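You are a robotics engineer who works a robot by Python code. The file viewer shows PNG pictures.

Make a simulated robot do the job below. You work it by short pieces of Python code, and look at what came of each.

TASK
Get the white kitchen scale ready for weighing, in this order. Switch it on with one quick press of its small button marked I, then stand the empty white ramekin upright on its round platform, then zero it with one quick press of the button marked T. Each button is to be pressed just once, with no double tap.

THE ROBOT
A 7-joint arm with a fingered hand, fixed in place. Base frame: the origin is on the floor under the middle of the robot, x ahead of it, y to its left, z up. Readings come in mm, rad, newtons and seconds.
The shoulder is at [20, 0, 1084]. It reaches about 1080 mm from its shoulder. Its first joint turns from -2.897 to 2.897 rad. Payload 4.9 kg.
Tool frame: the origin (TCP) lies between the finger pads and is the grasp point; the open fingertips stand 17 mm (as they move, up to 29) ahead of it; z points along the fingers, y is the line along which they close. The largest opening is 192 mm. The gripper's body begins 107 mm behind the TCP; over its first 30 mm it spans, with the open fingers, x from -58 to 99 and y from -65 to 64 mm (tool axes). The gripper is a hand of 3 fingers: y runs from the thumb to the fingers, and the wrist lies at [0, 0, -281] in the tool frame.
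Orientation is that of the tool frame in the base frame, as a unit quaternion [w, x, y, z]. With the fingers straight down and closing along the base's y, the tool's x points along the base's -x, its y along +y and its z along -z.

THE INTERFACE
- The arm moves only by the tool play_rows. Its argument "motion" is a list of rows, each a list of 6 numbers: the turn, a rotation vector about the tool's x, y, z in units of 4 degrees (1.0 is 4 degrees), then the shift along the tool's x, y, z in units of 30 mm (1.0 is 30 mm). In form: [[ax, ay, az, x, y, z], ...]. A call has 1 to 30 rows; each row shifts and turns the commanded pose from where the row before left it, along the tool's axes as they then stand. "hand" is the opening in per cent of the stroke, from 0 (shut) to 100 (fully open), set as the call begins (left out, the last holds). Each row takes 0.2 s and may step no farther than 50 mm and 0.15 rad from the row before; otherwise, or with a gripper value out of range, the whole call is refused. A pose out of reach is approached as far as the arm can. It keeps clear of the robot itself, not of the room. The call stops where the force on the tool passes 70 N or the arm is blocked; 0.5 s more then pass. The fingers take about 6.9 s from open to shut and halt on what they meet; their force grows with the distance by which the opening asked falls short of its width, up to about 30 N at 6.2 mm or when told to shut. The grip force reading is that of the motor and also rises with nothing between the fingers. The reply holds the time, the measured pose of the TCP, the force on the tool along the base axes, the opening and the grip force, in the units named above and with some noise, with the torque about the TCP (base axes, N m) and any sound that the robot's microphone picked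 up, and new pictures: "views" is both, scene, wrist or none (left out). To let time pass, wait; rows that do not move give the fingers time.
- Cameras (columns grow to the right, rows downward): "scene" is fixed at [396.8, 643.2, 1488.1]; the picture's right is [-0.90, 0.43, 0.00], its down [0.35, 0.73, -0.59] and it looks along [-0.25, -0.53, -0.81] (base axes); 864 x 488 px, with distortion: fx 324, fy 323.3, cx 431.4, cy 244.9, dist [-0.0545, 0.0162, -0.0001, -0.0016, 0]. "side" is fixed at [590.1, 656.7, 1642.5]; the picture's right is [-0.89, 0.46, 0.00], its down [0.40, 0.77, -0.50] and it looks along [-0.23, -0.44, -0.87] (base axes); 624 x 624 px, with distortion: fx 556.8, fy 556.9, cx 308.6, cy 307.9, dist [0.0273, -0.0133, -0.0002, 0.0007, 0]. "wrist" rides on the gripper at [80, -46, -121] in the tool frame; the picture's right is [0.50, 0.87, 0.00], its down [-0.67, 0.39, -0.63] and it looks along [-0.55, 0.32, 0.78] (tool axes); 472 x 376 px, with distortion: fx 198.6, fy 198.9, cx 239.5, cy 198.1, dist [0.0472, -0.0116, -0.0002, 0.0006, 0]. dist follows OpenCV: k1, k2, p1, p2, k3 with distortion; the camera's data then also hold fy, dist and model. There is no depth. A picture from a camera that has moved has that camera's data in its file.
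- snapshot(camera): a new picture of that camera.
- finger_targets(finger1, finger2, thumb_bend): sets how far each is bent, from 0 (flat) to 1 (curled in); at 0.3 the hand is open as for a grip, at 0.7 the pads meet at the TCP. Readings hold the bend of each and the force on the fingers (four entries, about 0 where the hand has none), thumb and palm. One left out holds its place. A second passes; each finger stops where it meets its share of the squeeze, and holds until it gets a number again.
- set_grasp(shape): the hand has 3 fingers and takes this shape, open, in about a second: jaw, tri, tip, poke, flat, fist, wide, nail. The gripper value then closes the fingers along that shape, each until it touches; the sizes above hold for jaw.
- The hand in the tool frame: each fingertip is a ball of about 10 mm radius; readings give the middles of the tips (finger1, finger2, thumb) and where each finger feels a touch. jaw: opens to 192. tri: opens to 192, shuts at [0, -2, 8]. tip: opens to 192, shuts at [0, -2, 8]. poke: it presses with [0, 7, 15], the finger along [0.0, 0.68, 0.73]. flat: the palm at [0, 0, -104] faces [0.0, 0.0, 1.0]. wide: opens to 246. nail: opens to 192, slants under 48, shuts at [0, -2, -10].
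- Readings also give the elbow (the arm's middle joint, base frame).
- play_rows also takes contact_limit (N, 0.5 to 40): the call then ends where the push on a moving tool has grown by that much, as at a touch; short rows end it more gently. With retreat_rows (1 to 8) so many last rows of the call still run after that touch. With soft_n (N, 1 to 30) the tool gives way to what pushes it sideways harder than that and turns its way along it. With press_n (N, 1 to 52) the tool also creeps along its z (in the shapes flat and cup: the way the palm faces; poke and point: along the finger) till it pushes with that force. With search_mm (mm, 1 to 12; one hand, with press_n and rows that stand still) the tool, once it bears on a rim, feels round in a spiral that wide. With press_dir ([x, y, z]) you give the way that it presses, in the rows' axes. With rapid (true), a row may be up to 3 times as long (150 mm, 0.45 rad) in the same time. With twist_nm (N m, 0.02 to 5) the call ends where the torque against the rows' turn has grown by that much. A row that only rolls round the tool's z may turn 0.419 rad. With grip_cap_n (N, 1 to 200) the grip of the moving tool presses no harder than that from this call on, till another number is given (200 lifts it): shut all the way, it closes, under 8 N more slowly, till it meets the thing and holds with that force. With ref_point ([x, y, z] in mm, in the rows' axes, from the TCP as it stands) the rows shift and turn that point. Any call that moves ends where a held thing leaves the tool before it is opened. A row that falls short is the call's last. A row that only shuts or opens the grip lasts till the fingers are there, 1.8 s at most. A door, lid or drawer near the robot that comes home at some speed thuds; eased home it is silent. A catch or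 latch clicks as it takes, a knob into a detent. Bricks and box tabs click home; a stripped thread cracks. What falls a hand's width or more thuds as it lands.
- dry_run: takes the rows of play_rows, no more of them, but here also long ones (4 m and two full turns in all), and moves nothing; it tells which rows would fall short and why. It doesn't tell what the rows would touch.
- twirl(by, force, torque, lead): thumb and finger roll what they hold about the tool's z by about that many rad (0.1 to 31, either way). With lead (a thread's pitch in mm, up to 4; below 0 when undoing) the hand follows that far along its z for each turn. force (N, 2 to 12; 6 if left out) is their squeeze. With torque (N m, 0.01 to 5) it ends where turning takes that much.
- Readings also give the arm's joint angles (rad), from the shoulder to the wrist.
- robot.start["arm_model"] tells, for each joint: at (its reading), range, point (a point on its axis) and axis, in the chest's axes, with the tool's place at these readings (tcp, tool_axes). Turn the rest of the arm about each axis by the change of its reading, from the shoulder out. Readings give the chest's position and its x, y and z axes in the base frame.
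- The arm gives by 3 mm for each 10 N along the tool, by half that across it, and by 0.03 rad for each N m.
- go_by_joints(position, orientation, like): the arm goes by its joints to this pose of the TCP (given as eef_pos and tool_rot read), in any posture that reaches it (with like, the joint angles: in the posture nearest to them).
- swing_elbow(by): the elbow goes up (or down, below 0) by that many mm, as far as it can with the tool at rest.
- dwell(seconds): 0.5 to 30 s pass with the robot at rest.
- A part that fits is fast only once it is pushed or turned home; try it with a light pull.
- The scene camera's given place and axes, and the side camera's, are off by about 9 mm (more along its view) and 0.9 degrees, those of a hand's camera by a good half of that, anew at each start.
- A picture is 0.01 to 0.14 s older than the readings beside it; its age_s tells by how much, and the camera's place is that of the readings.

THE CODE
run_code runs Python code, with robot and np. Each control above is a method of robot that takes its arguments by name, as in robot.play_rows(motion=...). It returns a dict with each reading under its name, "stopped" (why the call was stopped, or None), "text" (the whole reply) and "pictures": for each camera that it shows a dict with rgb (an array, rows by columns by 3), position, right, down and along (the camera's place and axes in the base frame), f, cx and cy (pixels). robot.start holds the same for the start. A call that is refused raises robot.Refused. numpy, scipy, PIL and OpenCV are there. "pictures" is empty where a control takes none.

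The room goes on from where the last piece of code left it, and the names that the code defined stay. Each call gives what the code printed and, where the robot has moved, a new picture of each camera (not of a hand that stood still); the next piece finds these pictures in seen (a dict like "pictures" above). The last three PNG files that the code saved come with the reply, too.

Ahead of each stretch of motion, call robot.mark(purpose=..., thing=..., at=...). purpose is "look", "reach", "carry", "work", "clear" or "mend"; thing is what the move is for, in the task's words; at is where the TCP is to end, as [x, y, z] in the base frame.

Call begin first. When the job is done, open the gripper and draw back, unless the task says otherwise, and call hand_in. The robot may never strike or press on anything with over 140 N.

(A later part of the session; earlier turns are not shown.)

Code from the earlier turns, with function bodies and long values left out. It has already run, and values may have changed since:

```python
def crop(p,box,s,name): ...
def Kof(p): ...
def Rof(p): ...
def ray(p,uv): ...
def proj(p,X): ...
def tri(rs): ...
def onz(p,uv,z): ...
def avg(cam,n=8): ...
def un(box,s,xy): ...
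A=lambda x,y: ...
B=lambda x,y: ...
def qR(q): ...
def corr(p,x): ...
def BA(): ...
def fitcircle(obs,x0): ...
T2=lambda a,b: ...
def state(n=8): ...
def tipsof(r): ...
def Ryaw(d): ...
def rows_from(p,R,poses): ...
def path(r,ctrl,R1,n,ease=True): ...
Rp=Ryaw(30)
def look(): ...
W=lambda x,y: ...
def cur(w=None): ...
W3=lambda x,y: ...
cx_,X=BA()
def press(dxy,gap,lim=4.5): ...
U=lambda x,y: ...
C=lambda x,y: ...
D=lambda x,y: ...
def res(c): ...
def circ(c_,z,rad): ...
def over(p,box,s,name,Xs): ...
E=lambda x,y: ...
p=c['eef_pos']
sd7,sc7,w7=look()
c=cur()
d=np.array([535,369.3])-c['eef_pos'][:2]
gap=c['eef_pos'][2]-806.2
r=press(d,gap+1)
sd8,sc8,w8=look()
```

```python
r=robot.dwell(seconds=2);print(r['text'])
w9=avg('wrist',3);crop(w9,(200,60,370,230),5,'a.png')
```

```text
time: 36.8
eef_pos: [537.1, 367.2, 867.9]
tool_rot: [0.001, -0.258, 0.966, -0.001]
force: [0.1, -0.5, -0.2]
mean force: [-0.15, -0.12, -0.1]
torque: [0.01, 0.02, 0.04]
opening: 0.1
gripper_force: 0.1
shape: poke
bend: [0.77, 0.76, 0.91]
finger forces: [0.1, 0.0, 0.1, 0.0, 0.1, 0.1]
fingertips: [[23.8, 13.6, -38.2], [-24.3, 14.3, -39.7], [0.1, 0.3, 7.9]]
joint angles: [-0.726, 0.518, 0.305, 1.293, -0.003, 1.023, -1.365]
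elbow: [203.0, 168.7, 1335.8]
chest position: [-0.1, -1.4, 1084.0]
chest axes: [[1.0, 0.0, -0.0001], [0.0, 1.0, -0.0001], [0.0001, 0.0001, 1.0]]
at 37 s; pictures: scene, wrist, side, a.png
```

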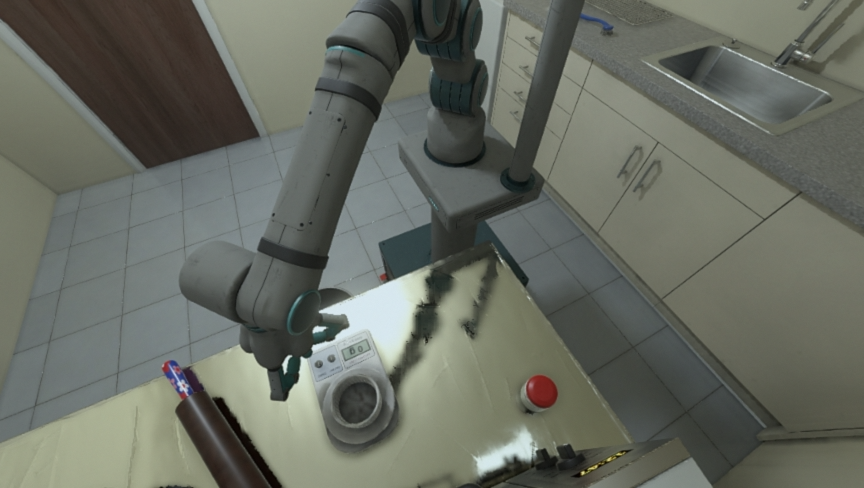

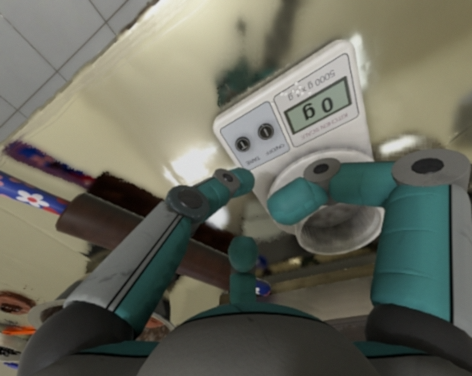

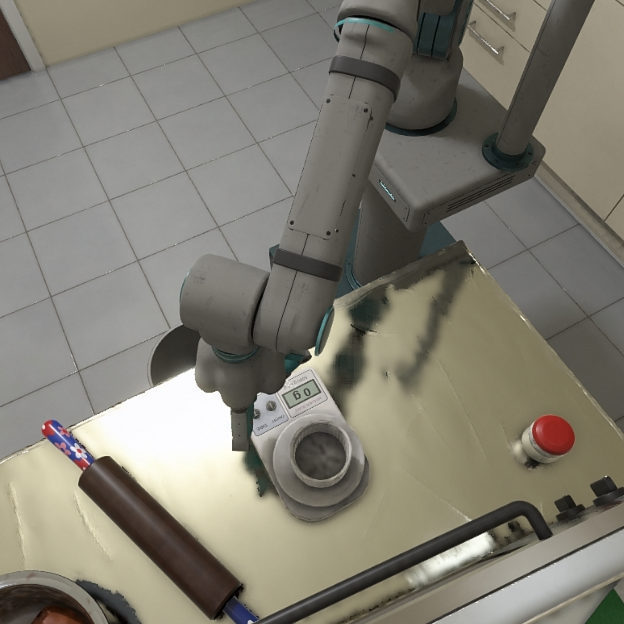

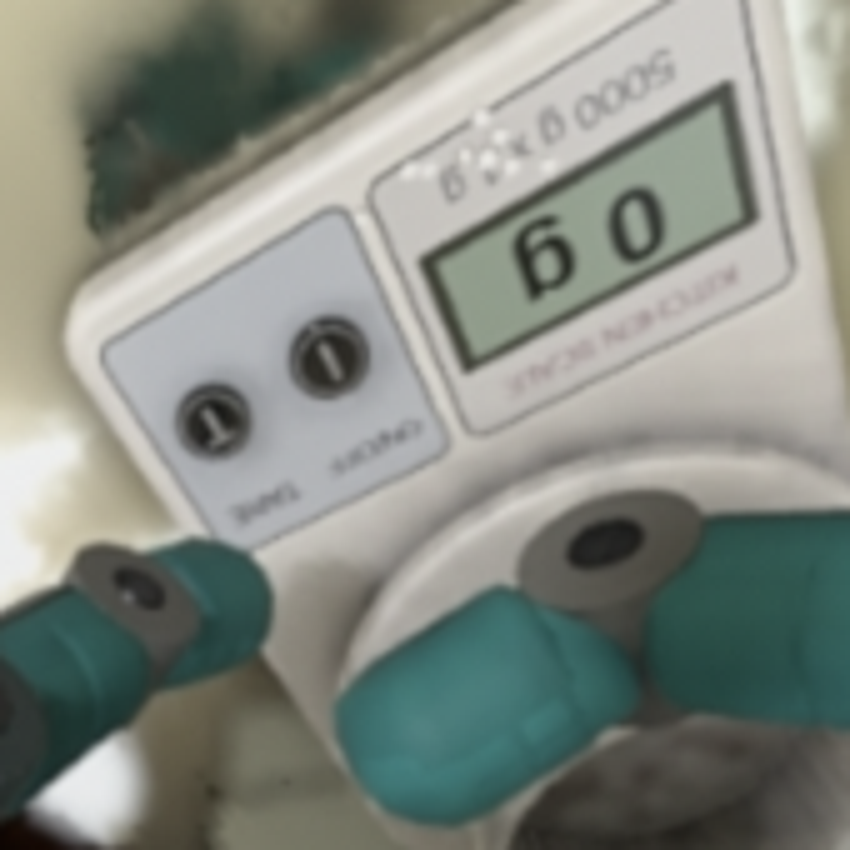

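```python
robot.mark(purpose="clear",thing="kitchen scale",at=[550,220,980])
r=robot.play_rows(motion=path(cur(),[[540,340,960],[550,220,980]],Rp,8));print(r['eef_pos'],r['stopped'])
r=robot.set_grasp(shape="jaw");print(r['text'])
s9=avg('side',4);crop(s9,(220,350,390,540),5,'a.png')
```

```text
[550.6, 218.4, 979.0] None
time: 39.6
eef_pos: [550.6, 218.8, 978.6]
tool_rot: [-0.003, -0.258, 0.966, 0.001]
force: [-1.0, -0.4, 0.0]
torque: [0.01, -0.01, 0.0]
opening: 185.3
gripper_force: 0.0
shape: jaw
bend: [0.31, 0.31, 0.32]
finger forces: [0.0, 0.0, 0.0, 0.0, 0.0, 0.0]
fingertips: [[90.3, 52.1, 7.4], [-89.7, 51.6, 8.3], [-0.2, -101.3, 9.8]]
joint angles: [-0.506, 0.248, 0.279, 1.459, 0.005, 1.157, -1.588]
elbow: [167.9, 84.1, 1397.4]
chest position: [-0.1, -1.4, 1084.0]
chest axes: [[1.0, 0.0, -0.0001], [0.0, 1.0, -0.0001], [0.0001, 0.0001, 1.0]]
at 40 s; pictures: scene, wrist, side, a.png
```

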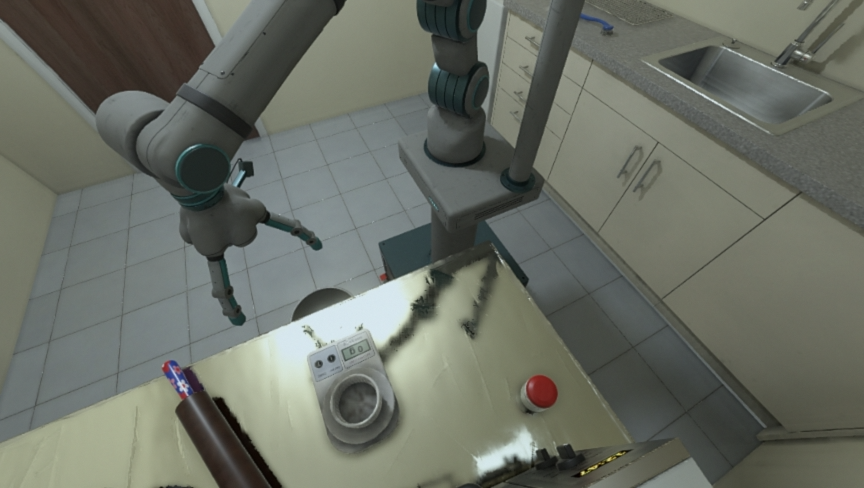

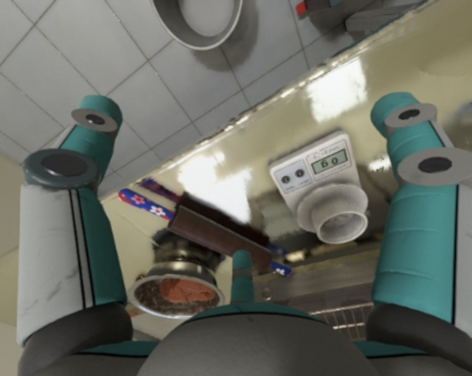

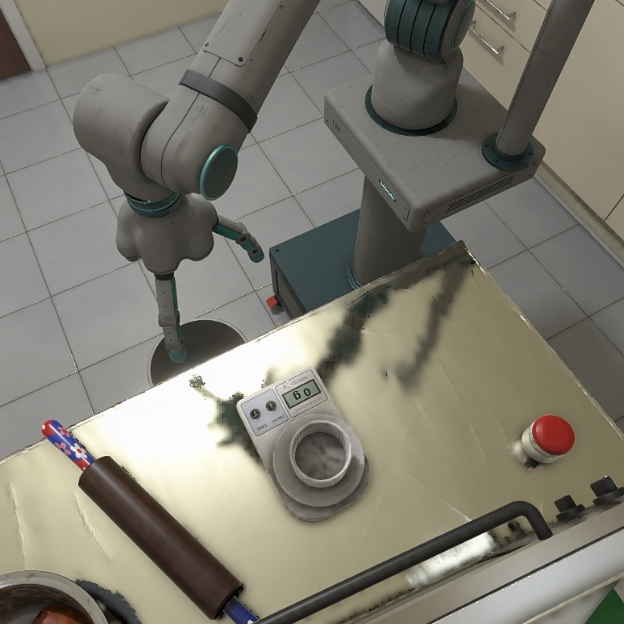

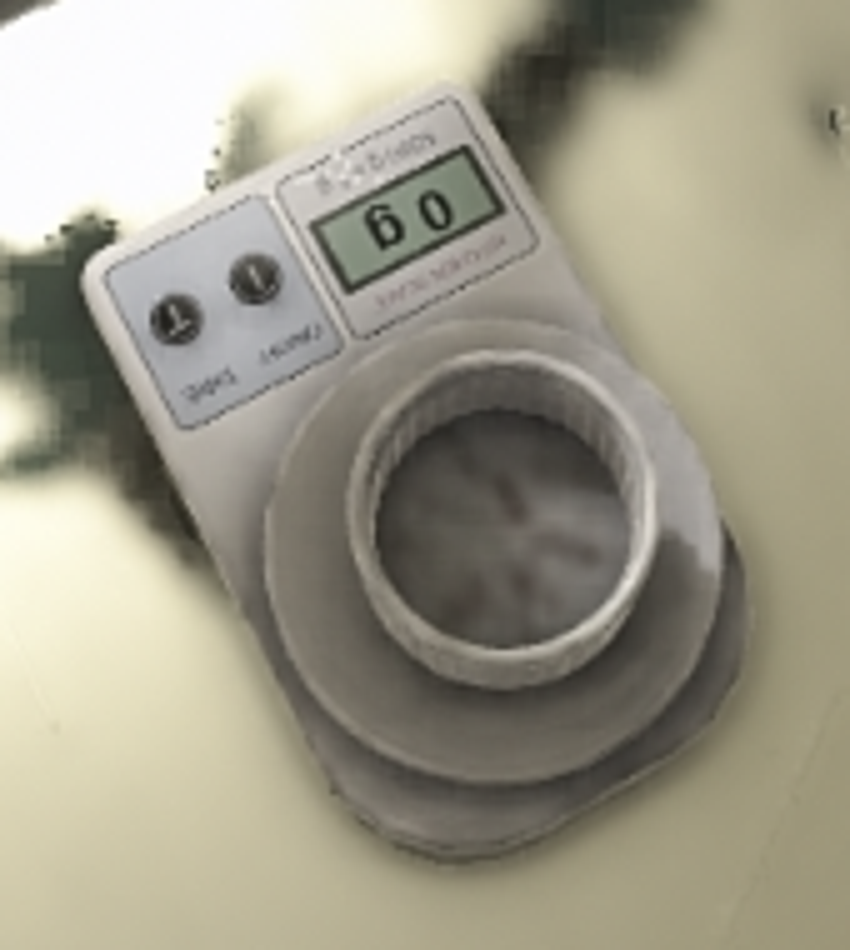

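Request:
hand_in()

```text
Handed in.
```

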